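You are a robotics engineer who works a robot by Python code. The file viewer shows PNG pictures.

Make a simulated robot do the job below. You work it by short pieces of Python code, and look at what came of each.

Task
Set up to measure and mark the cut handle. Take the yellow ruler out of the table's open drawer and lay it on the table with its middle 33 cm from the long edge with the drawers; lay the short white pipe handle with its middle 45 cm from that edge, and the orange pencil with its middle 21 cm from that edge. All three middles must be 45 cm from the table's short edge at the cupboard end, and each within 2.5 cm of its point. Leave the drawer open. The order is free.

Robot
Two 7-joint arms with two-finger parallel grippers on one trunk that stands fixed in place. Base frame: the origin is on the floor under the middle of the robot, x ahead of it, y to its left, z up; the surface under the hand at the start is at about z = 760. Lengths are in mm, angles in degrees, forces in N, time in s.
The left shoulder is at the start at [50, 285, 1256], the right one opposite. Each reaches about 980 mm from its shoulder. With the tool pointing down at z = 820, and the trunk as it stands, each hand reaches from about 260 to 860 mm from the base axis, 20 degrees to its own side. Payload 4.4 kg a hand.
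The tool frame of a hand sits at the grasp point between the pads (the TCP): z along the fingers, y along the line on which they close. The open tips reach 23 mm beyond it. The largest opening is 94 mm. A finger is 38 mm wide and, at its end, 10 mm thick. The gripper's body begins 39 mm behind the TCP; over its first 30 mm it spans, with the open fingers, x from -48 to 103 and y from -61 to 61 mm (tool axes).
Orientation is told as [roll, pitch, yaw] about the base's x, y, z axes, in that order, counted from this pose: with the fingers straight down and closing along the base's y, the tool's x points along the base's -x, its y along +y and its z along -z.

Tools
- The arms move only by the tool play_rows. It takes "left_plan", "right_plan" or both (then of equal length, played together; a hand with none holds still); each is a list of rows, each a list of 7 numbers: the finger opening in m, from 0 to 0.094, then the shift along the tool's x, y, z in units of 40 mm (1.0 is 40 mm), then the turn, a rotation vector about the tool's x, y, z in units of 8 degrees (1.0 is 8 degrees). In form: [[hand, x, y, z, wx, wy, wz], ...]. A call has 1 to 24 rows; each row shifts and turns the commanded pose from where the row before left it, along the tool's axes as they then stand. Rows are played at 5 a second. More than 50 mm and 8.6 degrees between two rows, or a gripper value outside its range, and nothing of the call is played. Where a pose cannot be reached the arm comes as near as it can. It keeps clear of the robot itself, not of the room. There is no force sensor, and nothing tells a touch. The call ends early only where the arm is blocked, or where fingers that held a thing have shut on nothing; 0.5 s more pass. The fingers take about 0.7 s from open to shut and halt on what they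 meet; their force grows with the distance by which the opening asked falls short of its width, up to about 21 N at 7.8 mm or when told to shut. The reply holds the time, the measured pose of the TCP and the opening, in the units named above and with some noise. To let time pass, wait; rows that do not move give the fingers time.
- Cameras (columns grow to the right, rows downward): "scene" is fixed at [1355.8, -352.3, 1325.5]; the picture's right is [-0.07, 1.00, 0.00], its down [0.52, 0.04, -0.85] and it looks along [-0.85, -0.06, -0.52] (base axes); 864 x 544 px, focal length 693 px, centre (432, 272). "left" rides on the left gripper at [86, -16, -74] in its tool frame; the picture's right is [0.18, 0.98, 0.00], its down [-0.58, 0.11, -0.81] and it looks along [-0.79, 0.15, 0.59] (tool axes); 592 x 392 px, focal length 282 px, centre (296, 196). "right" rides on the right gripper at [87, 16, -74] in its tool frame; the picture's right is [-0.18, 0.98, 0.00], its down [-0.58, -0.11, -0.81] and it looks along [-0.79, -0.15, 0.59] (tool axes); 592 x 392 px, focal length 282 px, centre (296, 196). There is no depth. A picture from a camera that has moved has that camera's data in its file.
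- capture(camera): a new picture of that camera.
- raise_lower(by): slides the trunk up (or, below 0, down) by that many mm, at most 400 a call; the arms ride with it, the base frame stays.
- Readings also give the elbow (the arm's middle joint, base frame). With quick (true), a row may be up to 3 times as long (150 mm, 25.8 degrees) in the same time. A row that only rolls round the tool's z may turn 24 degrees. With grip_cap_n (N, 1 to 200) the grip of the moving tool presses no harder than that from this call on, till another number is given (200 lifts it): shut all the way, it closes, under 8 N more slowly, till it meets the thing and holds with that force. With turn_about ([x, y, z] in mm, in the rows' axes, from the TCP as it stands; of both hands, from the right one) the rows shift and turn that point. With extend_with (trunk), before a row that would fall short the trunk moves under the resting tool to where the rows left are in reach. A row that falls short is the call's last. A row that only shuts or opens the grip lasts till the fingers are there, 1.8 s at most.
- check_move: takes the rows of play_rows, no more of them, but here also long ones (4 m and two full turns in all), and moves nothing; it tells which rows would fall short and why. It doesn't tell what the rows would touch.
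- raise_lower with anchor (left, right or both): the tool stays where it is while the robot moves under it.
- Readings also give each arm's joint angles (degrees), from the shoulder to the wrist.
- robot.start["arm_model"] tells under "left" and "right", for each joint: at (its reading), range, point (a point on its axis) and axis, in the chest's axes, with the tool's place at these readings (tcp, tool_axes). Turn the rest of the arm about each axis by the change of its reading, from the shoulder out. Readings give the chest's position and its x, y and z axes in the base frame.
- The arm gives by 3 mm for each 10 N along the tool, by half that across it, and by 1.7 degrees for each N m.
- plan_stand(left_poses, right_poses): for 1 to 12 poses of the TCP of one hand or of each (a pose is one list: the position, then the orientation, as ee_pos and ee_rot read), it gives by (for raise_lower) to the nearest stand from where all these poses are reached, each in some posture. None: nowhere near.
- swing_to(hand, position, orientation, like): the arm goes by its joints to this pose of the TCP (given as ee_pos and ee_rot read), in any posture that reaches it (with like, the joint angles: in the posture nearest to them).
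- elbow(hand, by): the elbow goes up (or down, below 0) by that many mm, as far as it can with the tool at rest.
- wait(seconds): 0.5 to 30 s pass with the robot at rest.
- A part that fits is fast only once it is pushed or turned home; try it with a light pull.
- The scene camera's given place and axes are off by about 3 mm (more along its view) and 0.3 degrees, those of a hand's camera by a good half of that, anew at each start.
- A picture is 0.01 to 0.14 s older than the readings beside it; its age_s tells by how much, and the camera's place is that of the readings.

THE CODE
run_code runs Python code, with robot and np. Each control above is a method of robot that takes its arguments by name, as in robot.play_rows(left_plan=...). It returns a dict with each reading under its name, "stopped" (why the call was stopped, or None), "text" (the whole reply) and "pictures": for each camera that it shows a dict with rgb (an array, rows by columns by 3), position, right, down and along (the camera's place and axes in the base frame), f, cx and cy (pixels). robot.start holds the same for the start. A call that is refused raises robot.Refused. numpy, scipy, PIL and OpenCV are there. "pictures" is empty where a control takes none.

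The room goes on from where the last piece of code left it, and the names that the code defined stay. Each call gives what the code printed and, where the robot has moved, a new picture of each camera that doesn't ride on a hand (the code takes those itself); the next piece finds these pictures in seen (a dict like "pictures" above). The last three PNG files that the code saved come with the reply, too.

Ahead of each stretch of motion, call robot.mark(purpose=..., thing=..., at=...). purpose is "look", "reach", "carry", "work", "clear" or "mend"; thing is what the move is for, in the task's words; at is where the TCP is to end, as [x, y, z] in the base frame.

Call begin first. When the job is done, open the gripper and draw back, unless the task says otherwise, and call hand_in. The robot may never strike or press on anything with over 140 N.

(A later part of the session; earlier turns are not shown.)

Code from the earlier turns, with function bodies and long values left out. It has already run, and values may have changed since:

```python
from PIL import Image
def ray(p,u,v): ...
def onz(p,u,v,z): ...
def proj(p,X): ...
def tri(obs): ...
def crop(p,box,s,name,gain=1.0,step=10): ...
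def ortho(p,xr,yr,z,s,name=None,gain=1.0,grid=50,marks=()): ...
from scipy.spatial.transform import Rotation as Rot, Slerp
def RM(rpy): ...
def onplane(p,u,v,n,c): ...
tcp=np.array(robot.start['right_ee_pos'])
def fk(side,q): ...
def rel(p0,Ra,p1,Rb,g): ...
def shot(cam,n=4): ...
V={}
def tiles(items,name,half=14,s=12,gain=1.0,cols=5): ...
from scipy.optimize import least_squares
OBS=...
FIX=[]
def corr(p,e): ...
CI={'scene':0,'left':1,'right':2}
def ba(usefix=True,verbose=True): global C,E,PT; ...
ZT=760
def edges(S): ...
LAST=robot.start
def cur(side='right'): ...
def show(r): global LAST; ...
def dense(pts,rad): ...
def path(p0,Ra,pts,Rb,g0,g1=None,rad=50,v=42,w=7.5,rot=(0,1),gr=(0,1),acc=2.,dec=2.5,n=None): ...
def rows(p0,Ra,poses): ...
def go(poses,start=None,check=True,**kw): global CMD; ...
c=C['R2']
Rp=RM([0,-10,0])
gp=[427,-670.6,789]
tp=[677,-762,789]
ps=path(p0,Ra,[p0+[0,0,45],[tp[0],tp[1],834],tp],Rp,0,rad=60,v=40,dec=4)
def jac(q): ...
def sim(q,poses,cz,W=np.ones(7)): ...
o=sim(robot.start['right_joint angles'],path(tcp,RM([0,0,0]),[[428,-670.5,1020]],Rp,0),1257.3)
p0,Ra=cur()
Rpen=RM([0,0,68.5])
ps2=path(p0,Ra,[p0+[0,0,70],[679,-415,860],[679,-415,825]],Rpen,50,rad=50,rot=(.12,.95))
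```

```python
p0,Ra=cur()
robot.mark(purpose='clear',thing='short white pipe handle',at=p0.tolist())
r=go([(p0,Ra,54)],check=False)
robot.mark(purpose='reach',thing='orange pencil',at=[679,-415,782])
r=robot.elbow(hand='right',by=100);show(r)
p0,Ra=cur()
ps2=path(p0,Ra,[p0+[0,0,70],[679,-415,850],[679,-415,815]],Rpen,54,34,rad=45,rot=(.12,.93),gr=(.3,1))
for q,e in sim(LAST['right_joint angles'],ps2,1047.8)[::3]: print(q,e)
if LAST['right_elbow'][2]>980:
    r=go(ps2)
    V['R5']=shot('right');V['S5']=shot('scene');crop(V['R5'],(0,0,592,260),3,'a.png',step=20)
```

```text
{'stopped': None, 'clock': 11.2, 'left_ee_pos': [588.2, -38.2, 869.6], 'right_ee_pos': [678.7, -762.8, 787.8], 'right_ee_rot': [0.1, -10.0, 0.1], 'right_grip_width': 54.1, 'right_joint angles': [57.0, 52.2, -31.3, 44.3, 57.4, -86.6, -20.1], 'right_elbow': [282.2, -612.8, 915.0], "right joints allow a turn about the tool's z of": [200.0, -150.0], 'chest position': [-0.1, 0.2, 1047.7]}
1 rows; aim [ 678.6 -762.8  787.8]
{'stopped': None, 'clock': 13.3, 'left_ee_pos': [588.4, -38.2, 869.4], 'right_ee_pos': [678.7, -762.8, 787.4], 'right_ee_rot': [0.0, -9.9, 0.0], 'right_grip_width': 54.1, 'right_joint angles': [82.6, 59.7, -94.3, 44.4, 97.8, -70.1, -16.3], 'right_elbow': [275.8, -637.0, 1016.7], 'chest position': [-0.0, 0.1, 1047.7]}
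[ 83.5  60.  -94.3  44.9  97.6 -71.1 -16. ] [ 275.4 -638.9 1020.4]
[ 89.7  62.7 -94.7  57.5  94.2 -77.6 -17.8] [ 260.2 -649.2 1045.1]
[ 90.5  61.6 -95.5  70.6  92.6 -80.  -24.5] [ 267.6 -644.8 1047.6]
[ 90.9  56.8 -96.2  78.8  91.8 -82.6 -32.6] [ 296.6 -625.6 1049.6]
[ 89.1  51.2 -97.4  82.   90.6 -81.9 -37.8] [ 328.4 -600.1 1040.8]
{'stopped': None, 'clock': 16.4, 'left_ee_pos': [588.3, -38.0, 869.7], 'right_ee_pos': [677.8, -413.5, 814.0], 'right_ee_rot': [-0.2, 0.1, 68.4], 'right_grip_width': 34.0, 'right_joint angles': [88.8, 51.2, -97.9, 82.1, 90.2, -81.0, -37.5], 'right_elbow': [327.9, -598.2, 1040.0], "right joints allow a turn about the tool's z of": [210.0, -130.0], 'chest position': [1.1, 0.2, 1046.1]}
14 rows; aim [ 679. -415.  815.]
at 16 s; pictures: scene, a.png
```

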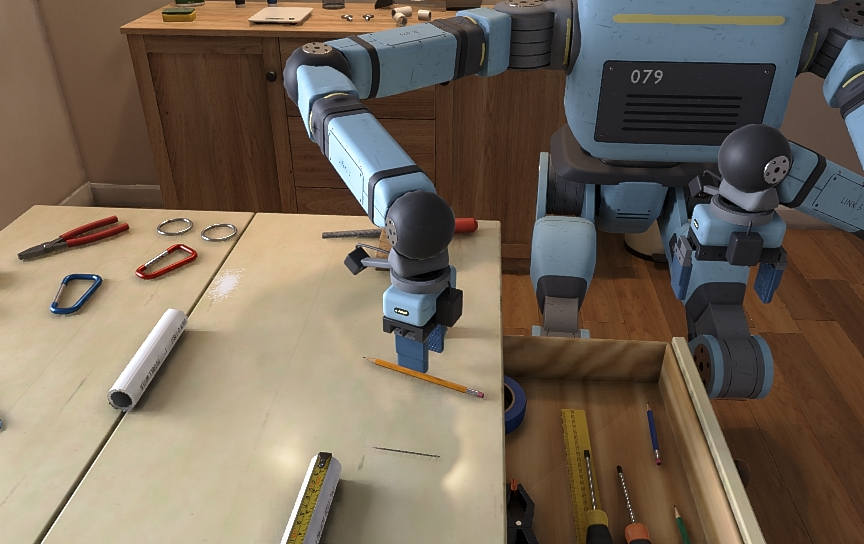

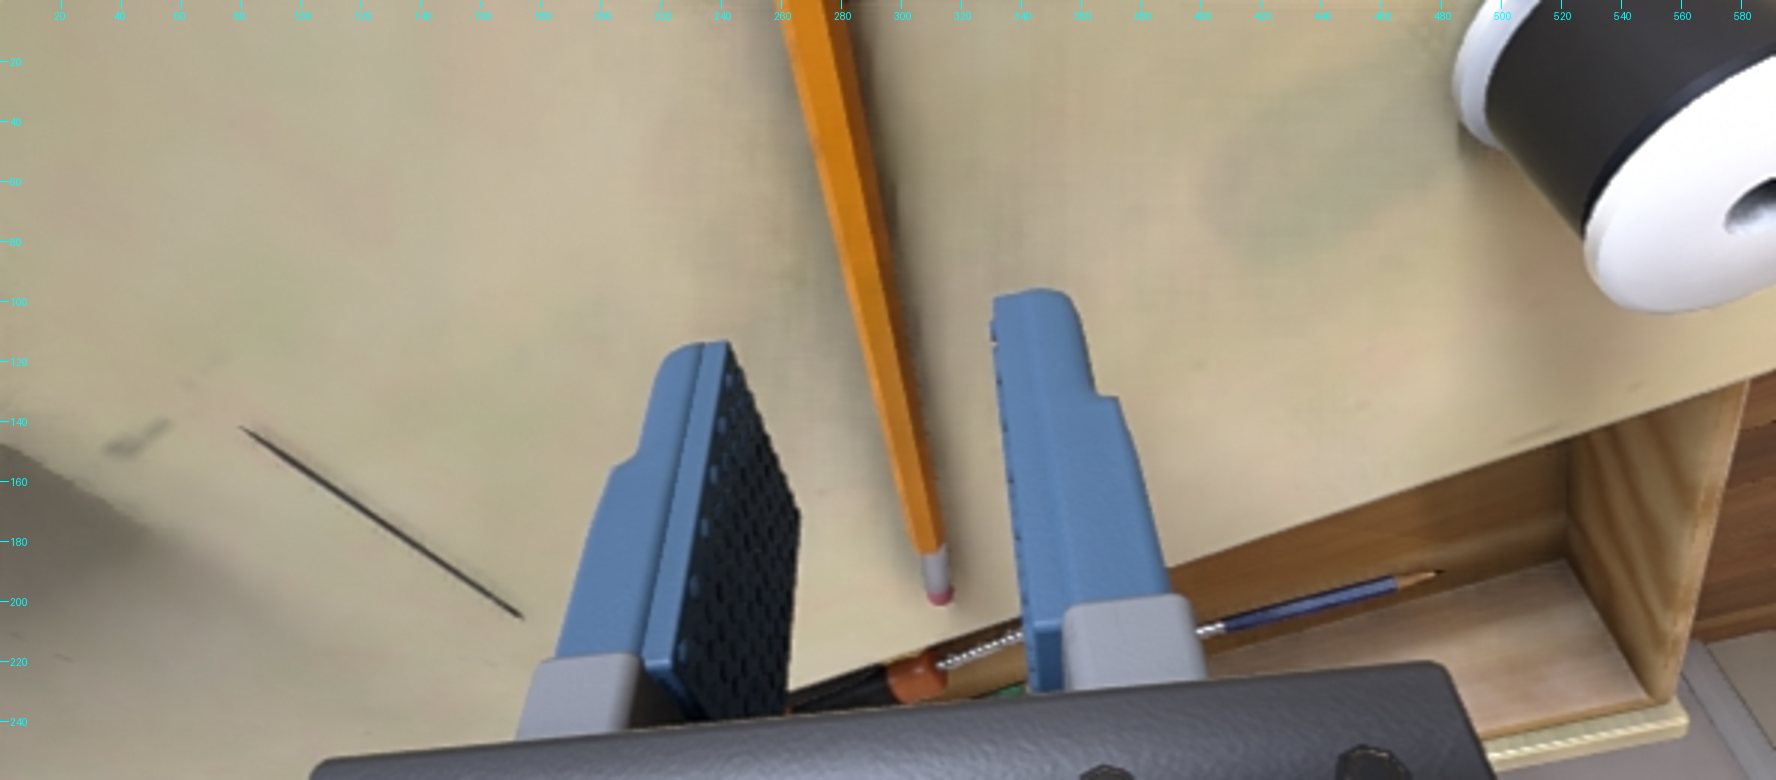

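```python
for k,uv in dict(needle0=(79,141.7),needle1=(173.7,205.3),pen_fer=(309.6,182.3)).items(): OBS[k]['R5']=uv
OBS['blue_tip']={'S0':(647.5,401.8),'R5':(479.8,190)}
OBS['blue_cone']={'S0':(649.2,410),'R5':(464.7,194),'R0':(501.3,124)}
OBS['blue_f2']={'S0':(656,450),'R5':(407.5,208.3),'L2':(223,69.5)}
OBS['dr_corner']={'S0':(657.7,382.3),'R5':(520.5,185.5)}
OBS['front']={'S0':(684,336.5),'R0':(587,110),'R5':(562,239.5)}
OBS['osd_neck']={'S0':(633.5,524),'L0':(212.3,73.5),'R5':(311.5,222)};del OBS['osd_neck']['S0']
OBS['smudge']={'R5':(40,147.8),'S0':tuple(proj(C['S0'],onz(corr(V['R5'],E[2]),40,147.8,758)))}
it=[(k+' '+v,V[v],*OBS[k][v],1.0 if k[0] in'nps' else 1.6) for k in ['needle0','needle1','pen_fer','smudge','blue_tip','dr_corner','front'] for v in OBS[k]]
tiles(it,'a.png',half=10,s=12,cols=6)
del OBS['smudge']
ZP={'needle0':.6,'needle1':.6,'scuff':0,'pen_tip':3.7,'pen_fer':3.7}
def ba(verbose=True,sp=.7,sr=.08):
    global E,C,PT,ZT
    names=[k for k in OBS if len(OBS[k])>1];vs=sorted({v for k in names for v in OBS[k] if v[0]!='S'})
    X0=[tri([(V[v],*uv) for v,uv in OBS[k].items()])[0] for k in names];n0=19+6*len(vs)
    def cams(x,keys):
        e=x[:18].reshape(3,6);d=dict(zip(vs,x[19:n0].reshape(-1,6)))
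        return {k:corr(V[k],e[CI[V[k]['cam']]]+d.get(k,0)) for k in keys}
    def res(x):
        e=x[:18].reshape(3,6);X=x[n0:].reshape(-1,3);c=cams(x,vs+['S0'])
        r=list(e[0]/[.3,.3,.3,3,3,6])+list(e[1]/[.18,.18,.18,1.8,1.8,2.5])+list(e[2]/[.18,.18,.18,1.8,1.8,2.5])
        r+=list((x[19:n0].reshape(-1,6)/[sr,sr,sr,sp,sp,sp]).ravel())
        for k,Xk in zip(names,X):
            for v,uv in OBS[k].items(): r+=list((proj(c[v],Xk)-uv)/.5)
            if k in ZP: r.append((Xk[2]-ZP[k]-x[18])/.5)
        for v,Xk,u,w,s in FIX: r+=list((proj(c[v],Xk)-[u,w])/s)
        return np.array(r)
    s=least_squares(res,np.r_[np.zeros(18),759,np.zeros(n0-19),np.ravel(X0)],loss='soft_l1',f_scale=2)
    E=s.x[:18].reshape(3,6);PT=dict(zip(names,s.x[n0:].reshape(-1,3)));ZT=s.x[18];C=cams(s.x,list(V))
    cov=np.linalg.inv(s.jac.T@s.jac)
    print('cost',round(s.cost,1),'ZT',ZT.round(2),'+-',np.sqrt(cov[18,18]).round(2));print(np.round(E,2).tolist())
    if verbose:
        for k in names: print(k,PT[k],[ (v,(proj(C[v],PT[k])-uv).round(1).tolist()) for v,uv in OBS[k].items()])
ba()
p0,Ra=cur();c=C['R5']
for d in [(19,-17,23),(-19,-17,23),(19,17,23),(19,22,23),(19,-22,23)]: print(d,proj(c,p0+Ra@d))
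print('pencil',PT['pen_tip'],onz(c,312.8,199,ZT+3.7),onz(c,269.5,0,ZT+3.7),onz(c,259.5,0,ZT+3.7),onz(c,279.8,0,ZT+3.7))
print('pipe',onz(C['S0'],120.7,399,ZT+16.7))
crop(V['R5'],(200,85,380,190),9,'b.png')
```

```text
cost 39.2 ZT 760.12 +- 1.06
[[0.24, -0.03, 0.09, 0.91, -1.61, -7.73], [0.03, -0.09, -0.01, -2.63, 0.45, -0.52], [0.02, -0.08, 0.03, -0.23, -1.03, 0.64]]
pen_fer [ 704.  -356.1  764.5] [('S0', [0.7, -0.7]), ('L0', [0.6, 0.1]), ('R0', [-0.5, 0.3]), ('R1', [-0.2, -0.1]), ('R5', [-0.1, -0.9])]
pen_tip [ 648.8 -494.8  763.6] [('S0', [0.1, -0.1]), ('R0', [-0.2, 0.0]), ('R1', [0.4, 0.1]), ('R2', [-0.2, 0.1])]
spool [ 579.6 -401.   802.9] [('S0', [0.2, -0.1]), ('R0', [-0.1, -0.0]), ('R1', [-0.1, 0.0])]
needle1 [ 813.6 -383.4  760.5] [('S0', [-0.2, 0.3]), ('L0', [-0.4, -0.1]), ('R1', [0.9, -0.1]), ('R5', [-0.0, 0.2])]
osd_tip [ 709.1 -158.5  653. ] [('S0', [-0.2, -0.1]), ('L0', [0.3, 0.1])]
green_tip [ 767.  -100.   651.7] [('S0', [-0.4, 0.0]), ('L0', [0.1, -0.5]), ('L2', [0.4, 0.6])]
green_cone [787.8 -99.6 653.9] [('S0', [0.5, 0.1]), ('L0', [-0.2, -0.1]), ('L2', [-0.4, -0.1])]
blue_fer [ 694.3 -105.3  654. ] [('S0', [0.3, 0.0]), ('L0', [0.0, 0.1]), ('L2', [-0.2, -0.2])]
clamp_piv [ 820.9 -291.4  668.6] [('S0', [0.0, -0.0]), ('L0', [-0.1, 0.2]), ('L2', [0.1, -0.1])]
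ysd_blk [ 703.8 -197.8  658.8] [('S0', [0.5, 0.3]), ('L0', [-0.0, -0.4]), ('L2', [-0.4, 0.2])]
osd_blk [ 723.8 -158.7  655.6] [('S0', [0.0, 0.0]), ('L0', [-0.0, -0.0])]
file_end [ 313.1 -620.5  761.9] [('S0', [-0.2, -0.1]), ('R0', [0.1, -0.1])]
er_a [ 496.7 -437.8  771.9] [('S0', [-0.1, -0.0]), ('R0', [0.1, -0.0])]
er_b [ 487.2 -419.8  771.1] [('S0', [0.1, 0.0]), ('R0', [-0.1, 0.0])]
er_c [ 530.4 -422.6  771.4] [('S0', [-0.1, -0.0]), ('R0', [0.2, -0.0])]
red_a [ 397.9 -860.7  767.2] [('S0', [-0.1, -0.1]), ('R0', [0.1, -0.1])]
red_b [ 446.7 -878.   767.5] [('S0', [-0.0, -0.0]), ('R0', [0.0, -0.0])]
blue_a [ 508.9 -976.8  767.6] [('S0', [0.0, 0.1]), ('R0', [0.0, 0.4]), ('R1', [-0.0, -0.2])]
blue_b [ 559.5 -963.1  766.9] [('S0', [0.2, 0.6]), ('R0', [0.2, -0.1]), ('R1', [-0.2, -0.1]), ('R2', [-0.1, 0.5])]
scuff [ 518.4 -837.3  760.1] [('S0', [-0.1, -0.3]), ('R0', [-0.7, -0.2]), ('R1', [-0.2, 0.3]), ('R2', [0.6, -0.2])]
needle0 [ 805.3 -458.9  760.6] [('S0', [-0.5, -0.1]), ('R1', [-0.2, 0.0]), ('R5', [0.2, 0.2])]
blue_tip [583.1 -96.7 652.9] [('S0', [0.1, -0.2]), ('R5', [-0.1, -0.1])]
blue_cone [601.5 -98.4 653.3] [('S0', [-0.2, 0.1]), ('R5', [0.0, -0.2]), ('R0', [0.5, 0.3])]
blue_f2 [ 678.4 -104.   653.3] [('S0', [-0.1, -0.2]), ('R5', [-0.2, -0.1]), ('L2', [0.1, -0.0])]
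dr_corner [534.7 -72.1 649.3] [('S0', [-0.0, 0.1]), ('R5', [0.1, 0.1])]
front [521.9 -45.3 726.1] [('S0', [-0.6, 0.3]), ('R0', [-0.1, -1.2]), ('R5', [-0.2, 2.7])]
osd_neck [ 812.8 -156.4  660.7] [('L0', [-0.0, 0.2]), ('R5', [0.1, -0.1])]
(19, -17, 23) [248.3 111.4]
(-19, -17, 23) [271.8 171.5]
(19, 17, 23) [331.4  97.8]
(19, 22, 23) [344.2  95.7]
(19, -22, 23) [236.7 113.3]
pencil [ 648.8 -494.8  763.6] [ 712.8 -336.   763.8] [ 662.5 -458.1  763.8] [ 665.7 -460.1  763.8] [ 659.2 -456.   763.8]
pipe [ 765.2 -765.   776.8]
at 16 s; pictures: a.png, b.png
```

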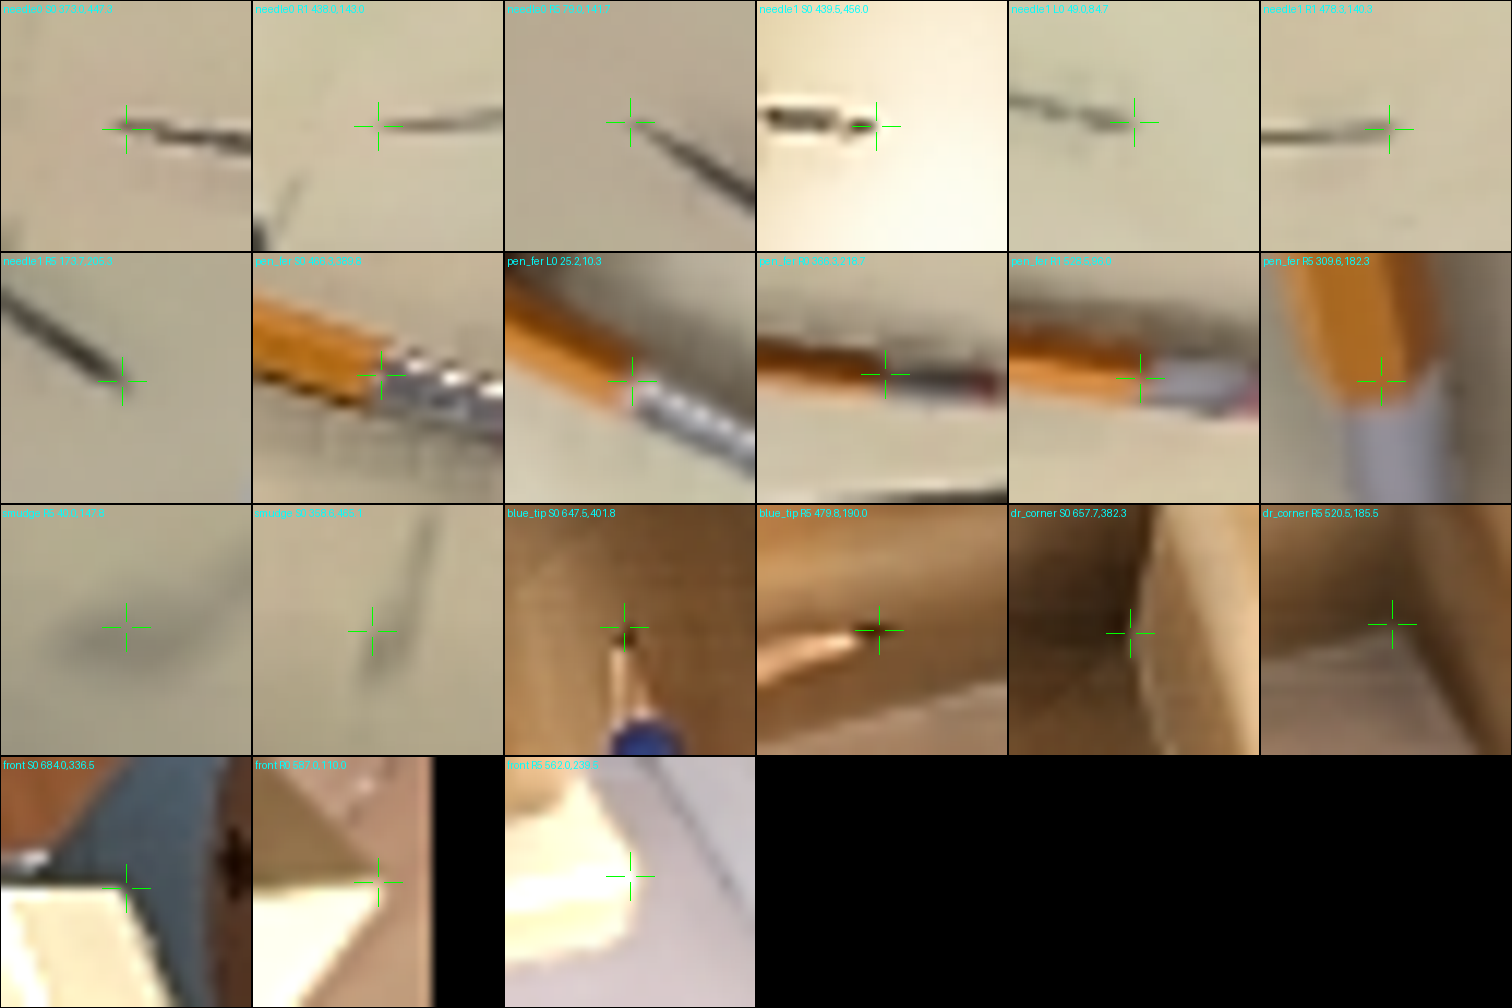

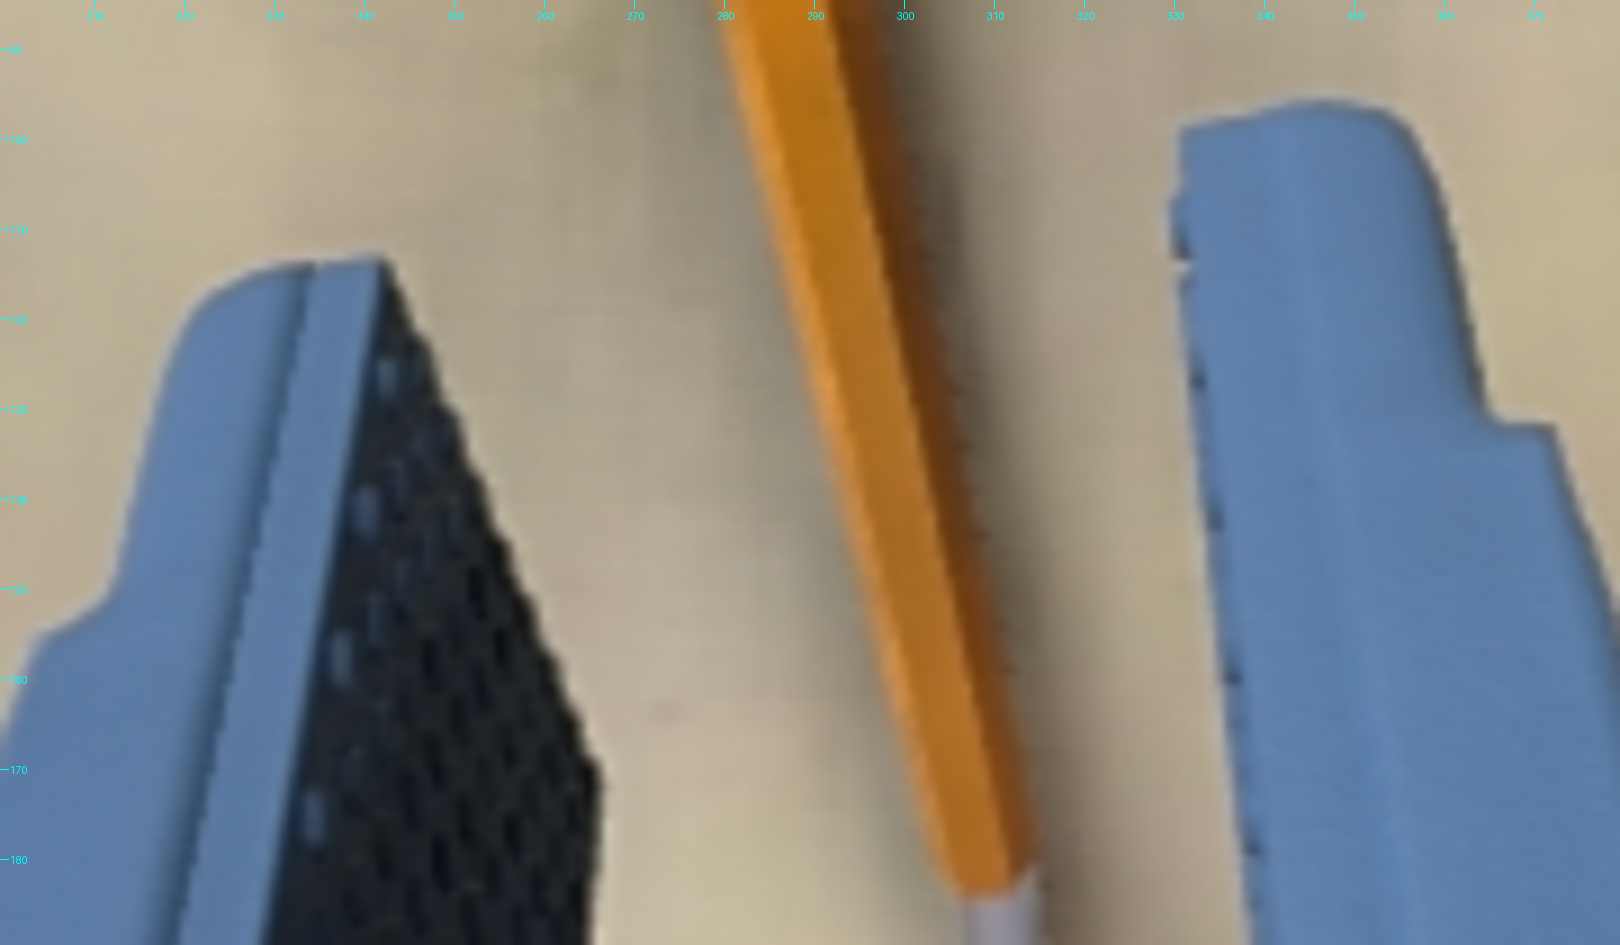

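```python
del OBS['front']['R5']
Rpen=RM([0,0,68.1]);gp=[680,-414.7,783.7]
r=go(path(*cur(),[gp],Rpen,34,v=25,acc=1,dec=2.5)+[(gp,Rpen,0)])
V['R6']=shot('right',2);V['S6']=shot('scene',2);crop(V['R6'],(0,0,592,260),3,'a.png',step=20);crop(V['S6'],(350,310,500,410),8,'b.png')
```

```text
{'stopped': None, 'clock': 18.0, 'left_ee_pos': [588.3, -38.1, 869.6], 'right_ee_pos': [681.1, -417.6, 785.1], 'right_ee_rot': [-0.2, 0.1, 67.9], 'right_grip_width': 6.9, 'right_joint angles': [87.4, 50.4, -99.9, 80.5, 90.1, -77.9, -37.6], 'right_elbow': [330.7, -597.1, 1030.5], "right joints allow a turn about the tool's z of": [210.0, -130.0], 'chest position': [1.3, -0.6, 1045.8]}
4 rows; aim [ 680.  -414.7  783.7]
at 18 s; pictures: scene, a.png, b.png
```

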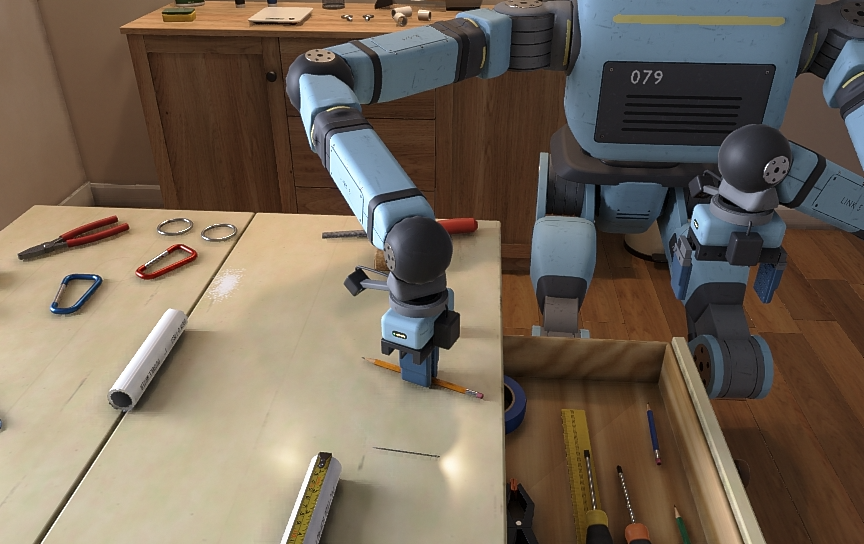

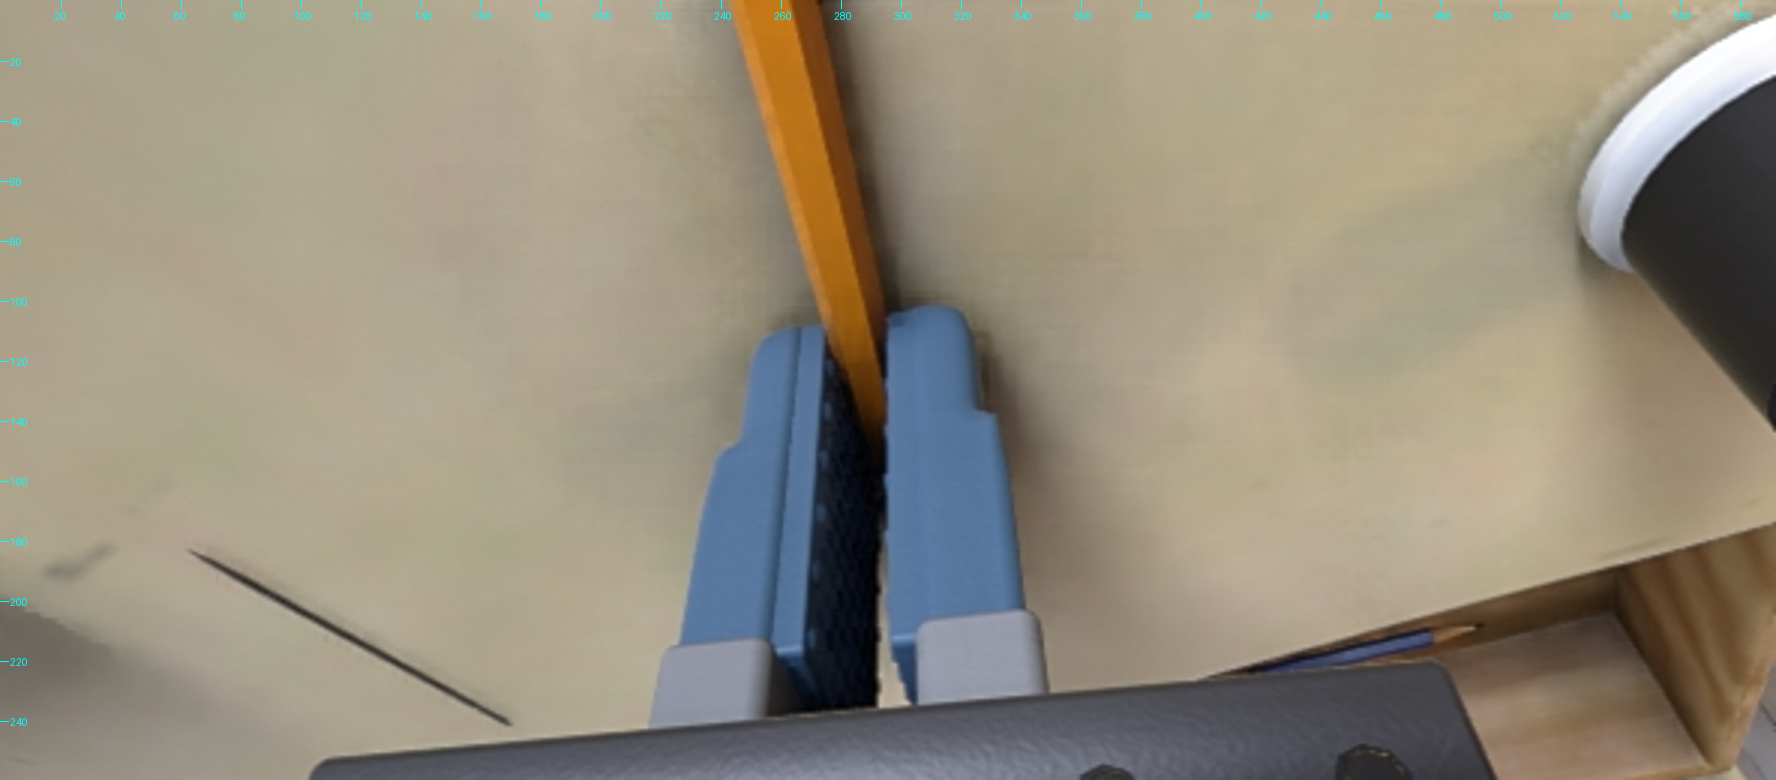

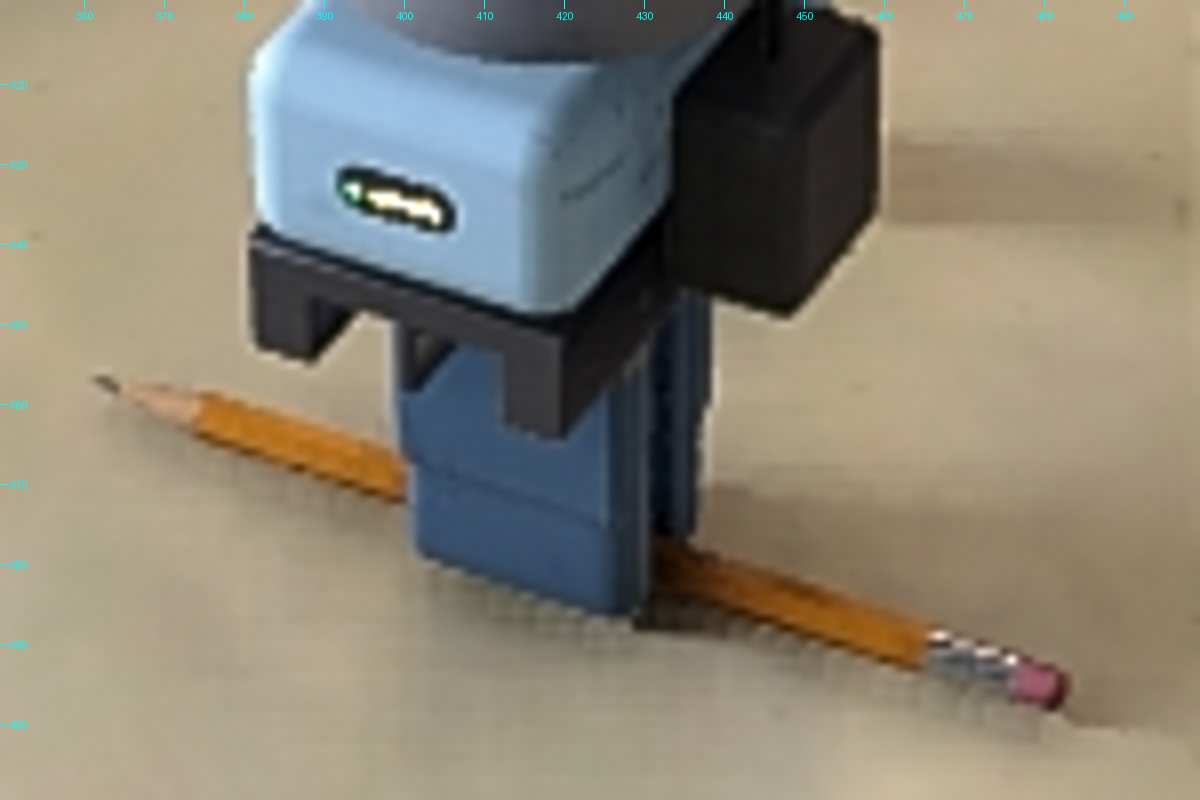

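```python
st=(np.array([681.2,-416.6,784.8]),RM([0,0,68.1]));tp=[678,-520.5,784.6];Rz=RM([0,0,0])
robot.mark(purpose='carry',thing='orange pencil',at=tp)
ps=path(*st,[st[0]+[0,0,22],[tp[0],tp[1],807],tp],Rz,0,rad=30,v=28,rot=(.1,.9),dec=3.5)
r=go(ps,start=st)
V['R7']=shot('right',2);V['S7']=shot('scene',2);crop(V['R7'],(0,0,592,260),2,'a.png',step=20);crop(V['S7'],(260,310,410,430),7,'b.png')
```

```text
{'stopped': None, 'clock': 21.3, 'left_ee_pos': [588.2, -38.1, 869.6], 'right_ee_pos': [677.9, -520.1, 783.8], 'right_ee_rot': [0.0, 0.1, -0.2], 'right_grip_width': 6.9, 'right_joint angles': [87.8, 56.0, -100.4, 74.3, 92.1, -78.0, 18.3], 'right_elbow': [300.1, -622.5, 1028.4], "right joints allow a turn about the tool's z of": [150.0, -190.0], 'chest position': [-0.2, 0.3, 1040.7]}
13 rows; aim [ 678.  -520.5  784.6]
at 21 s; pictures: scene, a.png, b.png
```

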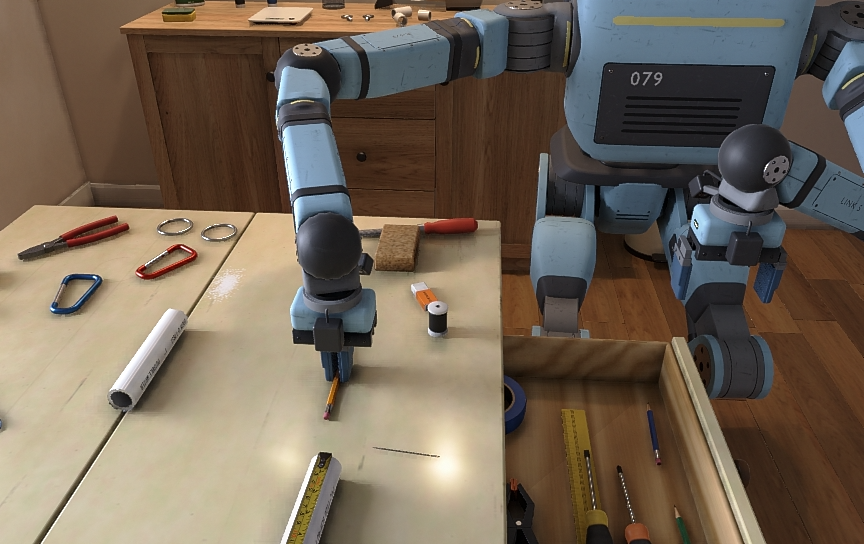

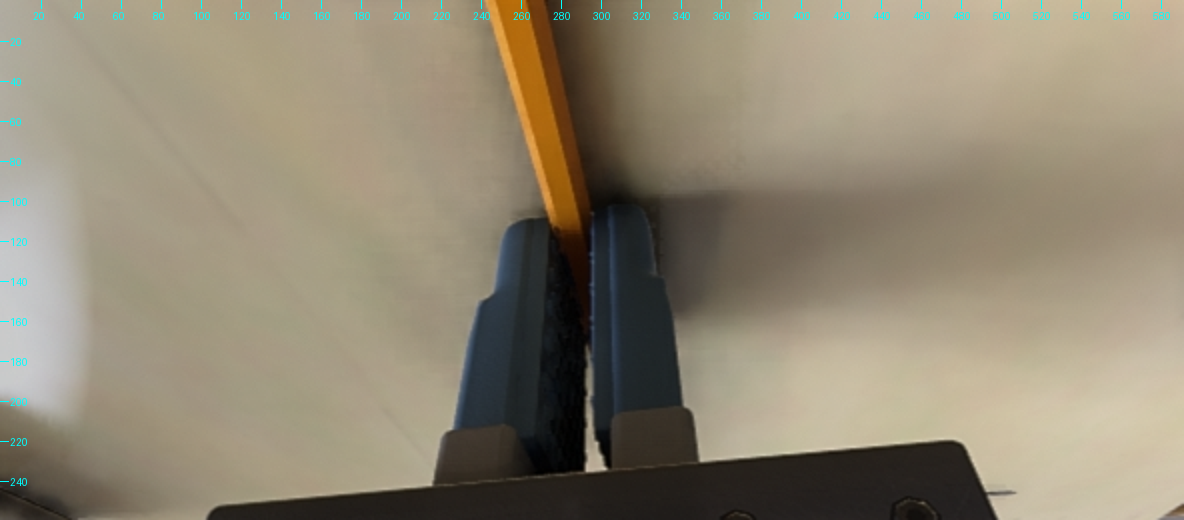

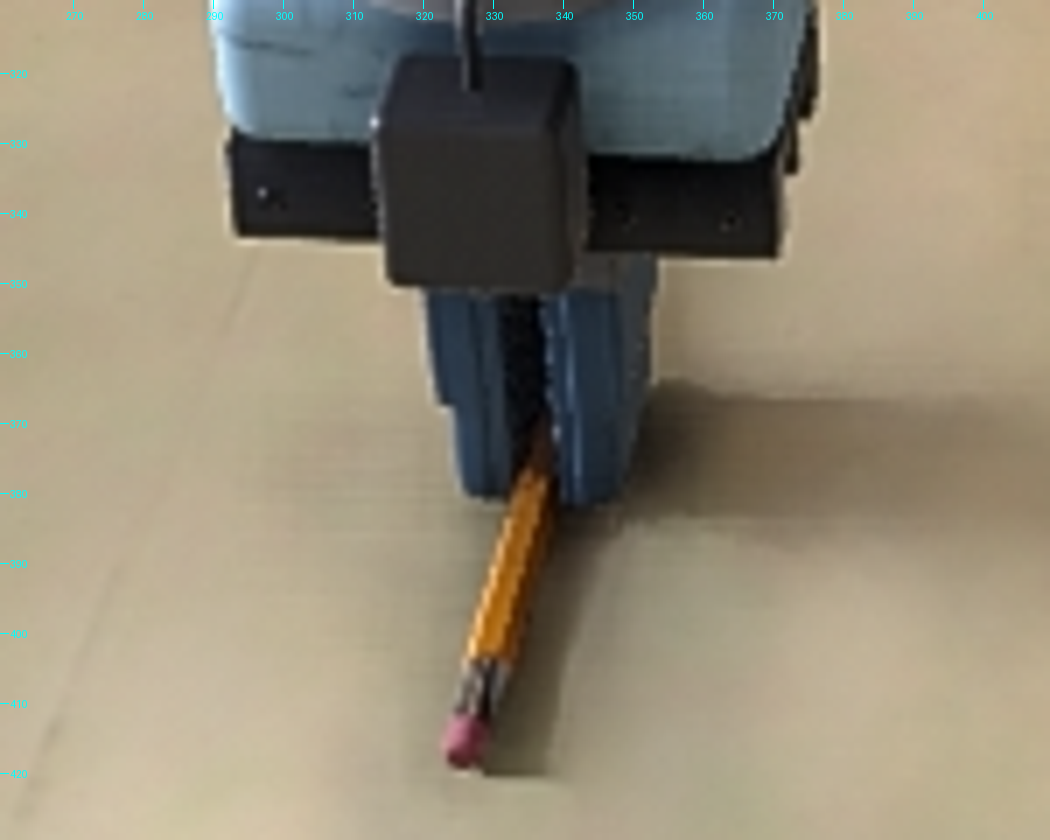

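```python
st=CMD
robot.mark(purpose='clear',thing='orange pencil',at=st[0].tolist())
r=go([(st[0],st[1],38)],start=st,check=False)
Rs=RM([0,-7,0]);hv=[770,-203,800]
robot.mark(purpose='reach',thing='yellow screwdriver lying on the yellow ruler',at=[822,-200,682])
ps=path(*st,[st[0]+[0,0,55],[750,-240,840],hv],RM([0,-3,0]),38,rad=55,rot=(.3,1))
for q,e in sim(LAST['right_joint angles'],ps+path(np.array(hv,float),Rs,[[822,-200,682]],Rs,38),1040.7)[::2]: print(q,e)
r=go(ps,start=st)
V['R8']=shot('right');V['S8']=shot('scene');crop(V['R8'],(100,0,500,200),4,'a.png',1.3,step=20)
```

```text
{'stopped': None, 'clock': 22.0, 'left_ee_pos': [588.3, -38.1, 869.6], 'right_ee_pos': [677.9, -520.2, 783.8], 'right_ee_rot': [0.0, 0.1, -0.2], 'right_grip_width': 37.6, 'right_joint angles': [87.8, 56.0, -100.4, 74.3, 92.1, -78.0, 18.3], 'right_elbow': [300.1, -622.5, 1028.4], "right joints allow a turn about the tool's z of": [150.0, -190.0], 'chest position': [-0.2, 0.3, 1040.7]}
1 rows; aim [ 678.  -520.5  784.6]
[  88.7   56.4 -100.1   74.7   92.3  -79.    18.2] [ 298.6 -624.  1031.7]
[ 92.2  53.9 -99.1  76.5  93.  -83.2  22.3] [ 313.4 -612.7 1047.5]
[ 92.   47.3 -98.8  76.6  92.8 -82.8  29.1] [ 349.3 -580.2 1048.2]
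[ 91.8  39.9 -98.5  74.8  92.5 -82.1  34.7] [ 385. -539. 1048.]
[ 91.   31.5 -98.3  70.4  92.1 -81.2  38.8] [ 418.5 -487.5 1044.5]
[ 88.6  24.6 -98.7  63.9  91.1 -78.8  39.5] [ 439.9 -441.8 1027.9]
[ 87.8  24.5 -99.4  64.7  87.9 -74.5  41.2] [ 439.9 -441.4 1022.4]
[ 83.3  19.9 -99.8  54.7  87.6 -70.8  36.4] [ 448.6 -409.1  990.3]
[ 79.1  14.3 -99.6  42.7  88.1 -67.8  30.3] [ 453.8 -369.4  959.2]
{'stopped': None, 'clock': 24.9, 'left_ee_pos': [588.3, -37.9, 869.6], 'right_ee_pos': [770.4, -202.1, 799.1], 'right_ee_rot': [-0.2, -2.9, 0.0], 'right_grip_width': 37.6, 'right_joint angles': [87.4, 23.5, -98.3, 62.5, 90.1, -78.5, 39.4], 'right_elbow': [441.3, -434.4, 1025.5], "right joints allow a turn about the tool's z of": [130.0, -210.0], 'chest position': [-0.3, 0.8, 1046.3]}
12 rows; aim [ 770. -203.  800.]
at 25 s; pictures: scene, a.png
```

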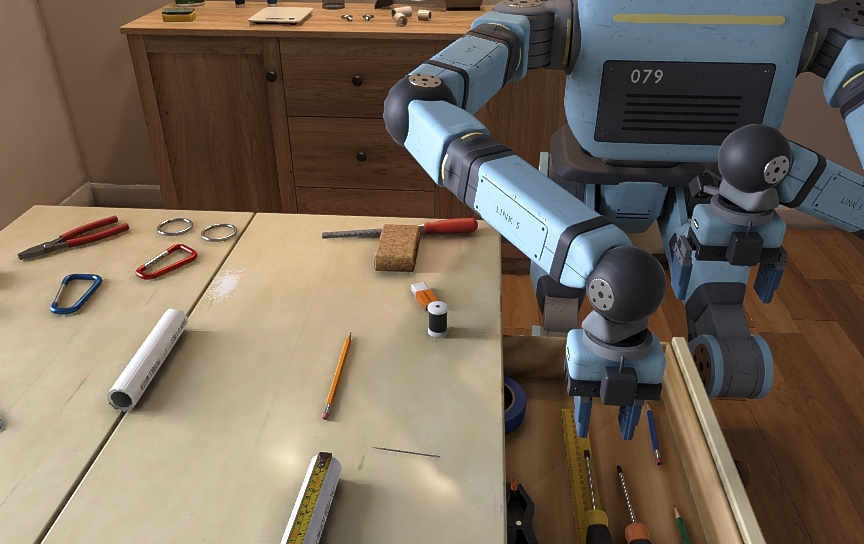

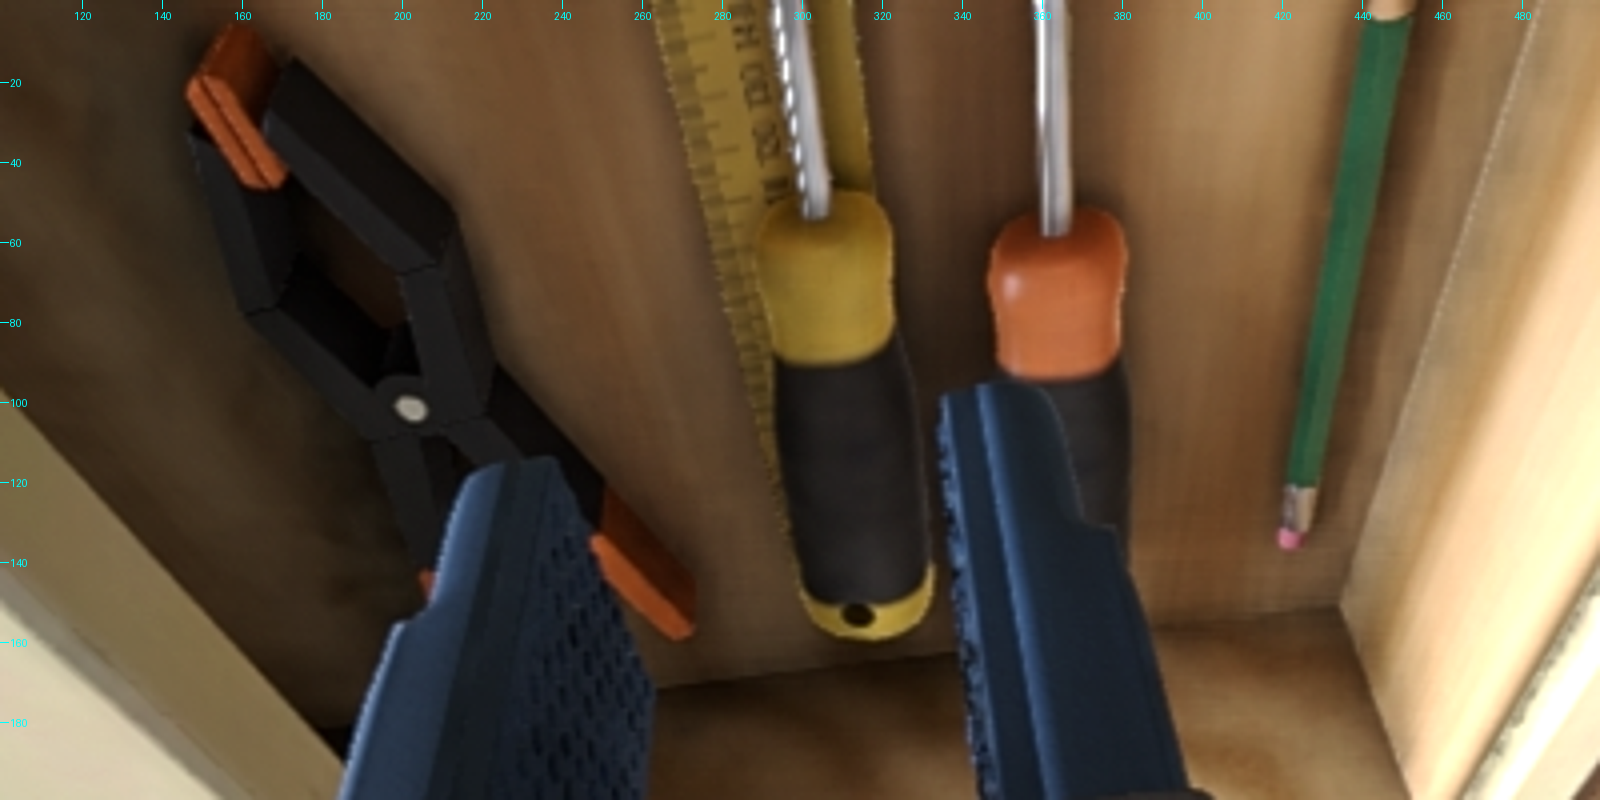

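```python
OBS['clamp_piv']['R8']=(202.2,101.5);OBS['osd_neck']['R8']=(363.3,57);OBS['green_cone']['R8']=(446.7,3.5)
OBS['ysd_neck']={'L0':(186.3,63),'R8':(303.3,52.7)}
OBS['green_f']={'L0':(245,111.7),'L2':(232.5,189.5),'R8':(424.5,120.3)}
OBS['needle0']['R6']=(62,182.7);OBS['needle1']['R6']=(170,241);OBS['blue_tip']['R6']=(493.3,207.8)
ba()
c=C['R8'];ZF=np.mean([PT[k][2] for k in['green_tip','green_cone','green_f','blue_tip','blue_cone','blue_f2']])-3.6;print('floor',ZF)
print('clamp',[onz(c,*uv,ZF) for uv in[(213.5,52),(223,90.5),(251,121),(273,145)]],onz(c,273,157.5,ZF+18))
print('ruler edges',[onz(c,*uv,ZF+1.5) for uv in[(262.3,0),(283,80),(296.5,133)]],[onz(c,*uv,ZF+2.5) for uv in[(312.7,0),(317.5,44)]])
za=ZF+2.5+14
print('handle',[(onz(c,*a,za),onz(c,*b,za)) for a,b in[((289,62),(322.3,58)),((292.5,86),(323,81)),((293.5,110),(328.5,105)),((299.5,146),(333,142))]])
print('orange',onz(c,346.3,68,za-3),onz(c,348.5,88,za-3))
S=C['S0'];print('ruler S',onz(S,561,408.7,ZF+2),onz(S,584,409.3,ZF+2),onz(S,575.5,543,ZF+2),onz(S,600,508,ZF+2),'far',onz(C['R0'],407.6,218.3,ZF+2))
print('pencil',onz(S,350.7,331.5,763.7),onz(S,325.3,418,763.7))
a=ortho(c,(740,960),(-330,-80),ZF,3.2,gain=1.8,grid=20);b=ortho(c,(740,960),(-330,-80),za,3.2,gain=1.8,grid=20)
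im=Image.new('RGB',(a.width*2,a.height));im.paste(a,(0,0));im.paste(b,(a.width,0));im.save('b.png')
```

```text
cost 30.8 ZT 759.99 +- 0.98
[[0.22, -0.05, 0.0, 1.97, -1.79, -7.03], [0.05, -0.03, -0.05, -1.61, 0.12, -1.3], [0.08, 0.02, 0.0, 0.3, -0.76, 1.83]]
pen_fer [ 703.6 -355.2  764.4] [('S0', [0.6, -0.7]), ('L0', [0.6, 0.2]), ('R0', [-0.5, 0.1]), ('R1', [-0.2, -0.2]), ('R5', [-0.1, -0.7])]
pen_tip [ 649.  -493.8  763.5] [('S0', [0.1, -0.1]), ('R0', [-0.3, -0.1]), ('R1', [0.3, 0.1]), ('R2', [-0.1, 0.1])]
spool [ 579.8 -400.2  802.9] [('S0', [0.2, -0.1]), ('R0', [-0.1, -0.2]), ('R1', [-0.0, 0.1])]
needle1 [ 813.1 -382.1  760.4] [('S0', [-0.0, 0.2]), ('L0', [-0.4, -0.1]), ('R1', [1.0, -0.1]), ('R5', [0.1, 0.4]), ('R6', [-0.2, -0.3])]
osd_tip [ 708.2 -157.4  652.7] [('S0', [-0.2, -0.1]), ('L0', [0.3, 0.1])]
green_tip [766.1 -98.8 651.4] [('S0', [-0.4, 0.0]), ('L0', [0.1, -0.5]), ('L2', [0.4, 0.6])]
green_cone [786.8 -98.3 653.7] [('S0', [0.6, 0.0]), ('L0', [-0.2, -0.1]), ('L2', [-0.3, -0.1]), ('R8', [-0.0, -0.0])]
blue_fer [ 693.3 -104.2  653.7] [('S0', [0.3, 0.0]), ('L0', [-0.0, 0.1]), ('L2', [-0.2, -0.2])]
clamp_piv [ 820.4 -290.3  668.5] [('S0', [-0.0, -0.0]), ('L0', [-0.2, 0.3]), ('L2', [0.1, 0.0]), ('R8', [-0.0, -0.1])]
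ysd_blk [ 703.  -196.7  658.6] [('S0', [0.5, 0.3]), ('L0', [-0.1, -0.4]), ('L2', [-0.3, 0.2])]
osd_blk [ 723.  -157.5  655.3] [('S0', [0.0, 0.0]), ('L0', [-0.1, -0.0])]
file_end [ 314.2 -619.6  762. ] [('S0', [-0.2, -0.1]), ('R0', [0.1, -0.1])]
er_a [ 497.3 -436.9  772. ] [('S0', [-0.1, -0.0]), ('R0', [0.1, -0.0])]
er_b [ 487.8 -419.   771.3] [('S0', [0.1, 0.0]), ('R0', [-0.1, 0.0])]
er_c [ 530.9 -421.7  771.6] [('S0', [-0.1, -0.0]), ('R0', [0.1, -0.0])]
red_a [ 399.1 -859.3  766.9] [('S0', [-0.1, -0.1]), ('R0', [0.1, -0.1])]
red_b [ 447.9 -876.5  767.2] [('S0', [0.0, 0.0]), ('R0', [-0.0, 0.0])]
blue_a [ 510.1 -975.1  767.3] [('S0', [-0.0, 0.1]), ('R0', [0.0, 0.5]), ('R1', [-0.0, -0.2])]
blue_b [ 560.6 -961.4  766.5] [('S0', [0.3, 0.6]), ('R0', [0.2, -0.0]), ('R1', [-0.2, -0.1]), ('R2', [-0.1, 0.4])]
scuff [ 519.3 -835.9  759.9] [('S0', [-0.1, -0.4]), ('R0', [-0.8, -0.1]), ('R1', [-0.2, 0.3]), ('R2', [0.6, -0.2])]
needle0 [ 805.  -457.7  760.5] [('S0', [-0.5, -0.1]), ('R1', [-0.3, 0.1]), ('R5', [-0.0, 0.1]), ('R6', [0.2, 0.0])]
blue_tip [581.9 -95.7 652.2] [('S0', [0.0, -0.0]), ('R5', [-0.1, -0.0]), ('R6', [0.1, -0.0])]
blue_cone [600.8 -97.8 653.3] [('S0', [-0.5, 0.1]), ('R5', [-0.2, 0.2]), ('R0', [0.5, -0.2])]
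blue_f2 [ 677.4 -102.9  652.8] [('S0', [-0.1, -0.1]), ('R5', [-0.2, 0.2]), ('L2', [0.1, -0.1])]
dr_corner [533.3 -71.  648.5] [('S0', [-0.1, 0.3]), ('R5', [0.1, 0.1])]
front [523.3 -44.7 728. ] [('S0', [-0.1, 0.1]), ('R0', [0.1, 0.1])]
osd_neck [ 811.6 -154.5  659.6] [('L0', [0.3, -0.2]), ('R5', [0.5, -0.2]), ('R8', [-0.1, 0.3])]
ysd_neck [ 797.7 -199.2  662.7] [('L0', [0.0, -0.2]), ('R8', [0.0, 0.1])]
green_f [894.2 -92.3 651.9] [('L0', [0.0, 0.4]), ('L2', [-0.1, -0.0]), ('R8', [0.0, -0.2])]
floor 648.952670005512
clamp [array([ 791.6, -270.3,  649. ]), array([ 826.6, -276.9,  649. ]), array([ 865.5, -263.2,  649. ]), array([ 903.2, -250. ,  649. ])] [ 903.6 -249.4  667. ]
ruler edges [array([ 762.9, -221.7,  650.5]), array([ 825.3, -221.2,  650.5]), array([ 888.9, -220.9,  650.5])] [array([ 768.8, -187.8,  651.5]), array([ 799.3, -188.1,  651.5])]
handle [(array([ 801.2, -210.8,  665.5]), array([ 802.8, -185.6,  665.5])), (array([ 822.2, -212.2,  665.5]), array([ 822.3, -187.1,  665.5])), (array([ 846.5, -216. ,  665.5]), array([ 846.9, -184.7,  665.5])), (array([ 893.1, -218.6,  665.5]), array([ 893.7, -184.2,  665.5]))]
orange [ 816.3 -167.9  662.5] [ 835.  -166.7  662.5]
ruler S [ 604.4 -221.1  651. ] [ 603.3 -188.5  651. ] [ 829.9 -223.7  651. ] [ 777.5 -189.   651. ] far [ 913.6 -222.4  651. ]
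pencil [ 594.6 -519.1  763.7] [ 766.1 -519.1  763.7]
at 25 s; pictures: b.png
```

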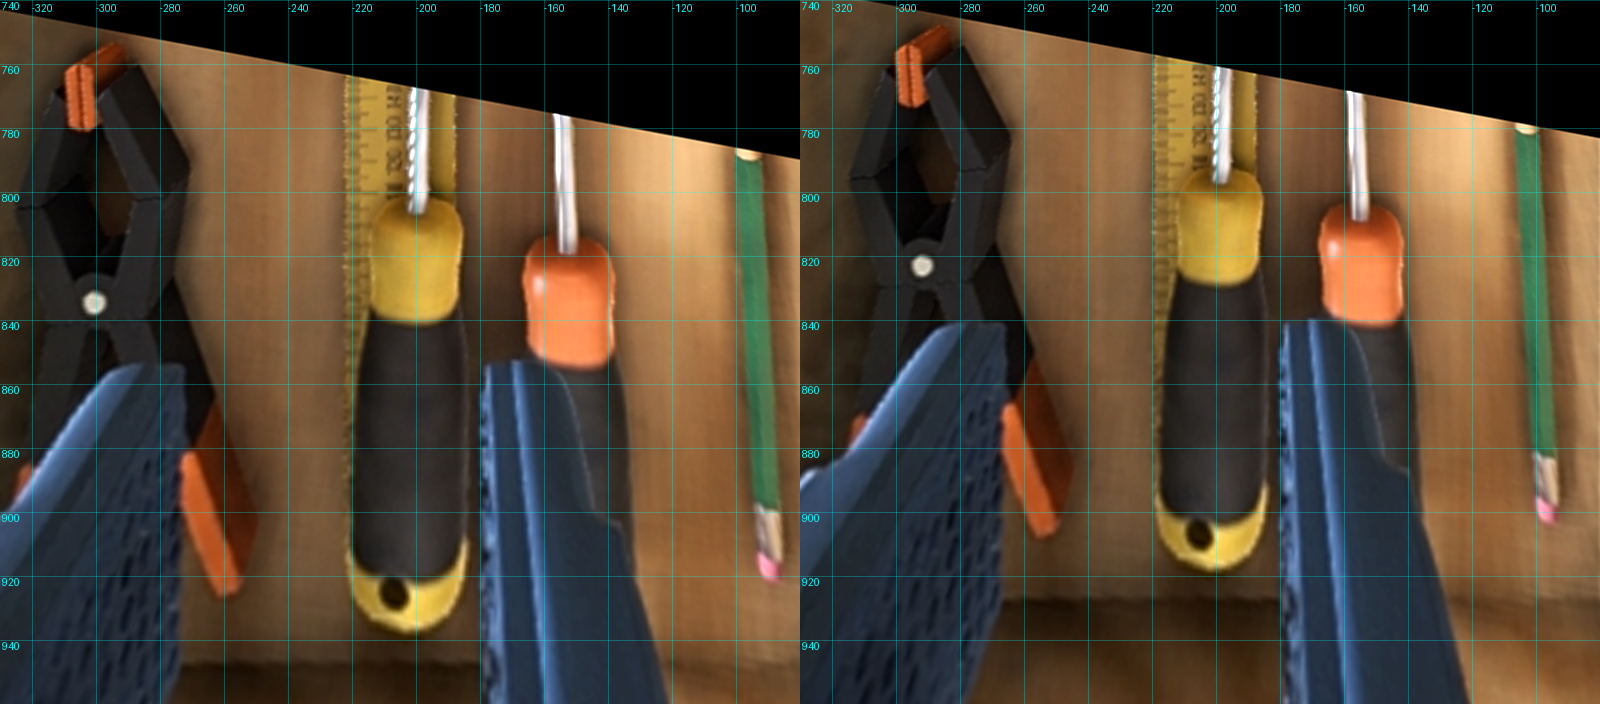

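```python
st=CMD;Rs=RM([0,-5,-1.5]);gp=[808,-199.2,681.5]
robot.mark(purpose='reach',thing='yellow screwdriver lying on the yellow ruler',at=gp)
ps=path(*st,[[806,-199.2,735],gp],Rs,34,rad=30,v=32,rot=(0,.6),dec=4)+[(gp,Rs,0)]
r=go(ps,start=st)
V['R9']=shot('right',3);V['S9']=shot('scene',3);V['L9']=shot('left',2);crop(V['R9'],(0,0,592,260),3,'a.png',1.3,step=20);crop(V['S9'],(500,390,700,544),6,'b.png',1.6)
```

```text
{'stopped': None, 'clock': 27.1, 'left_ee_pos': [588.3, -38.1, 869.5], 'right_ee_pos': [809.3, -200.2, 680.1], 'right_ee_rot': [0.1, -4.8, -1.5], 'right_grip_width': 27.6, 'right_joint angles': [77.7, 14.4, -98.7, 43.0, 87.7, -69.2, 31.8], 'right_elbow': [449.9, -371.6, 957.0], "right joints allow a turn about the tool's z of": [140.0, -200.0], 'chest position': [-0.2, 0.8, 1045.8]}
8 rows; aim [ 808.  -199.2  681.5]
at 27 s; pictures: scene, a.png, b.png
```

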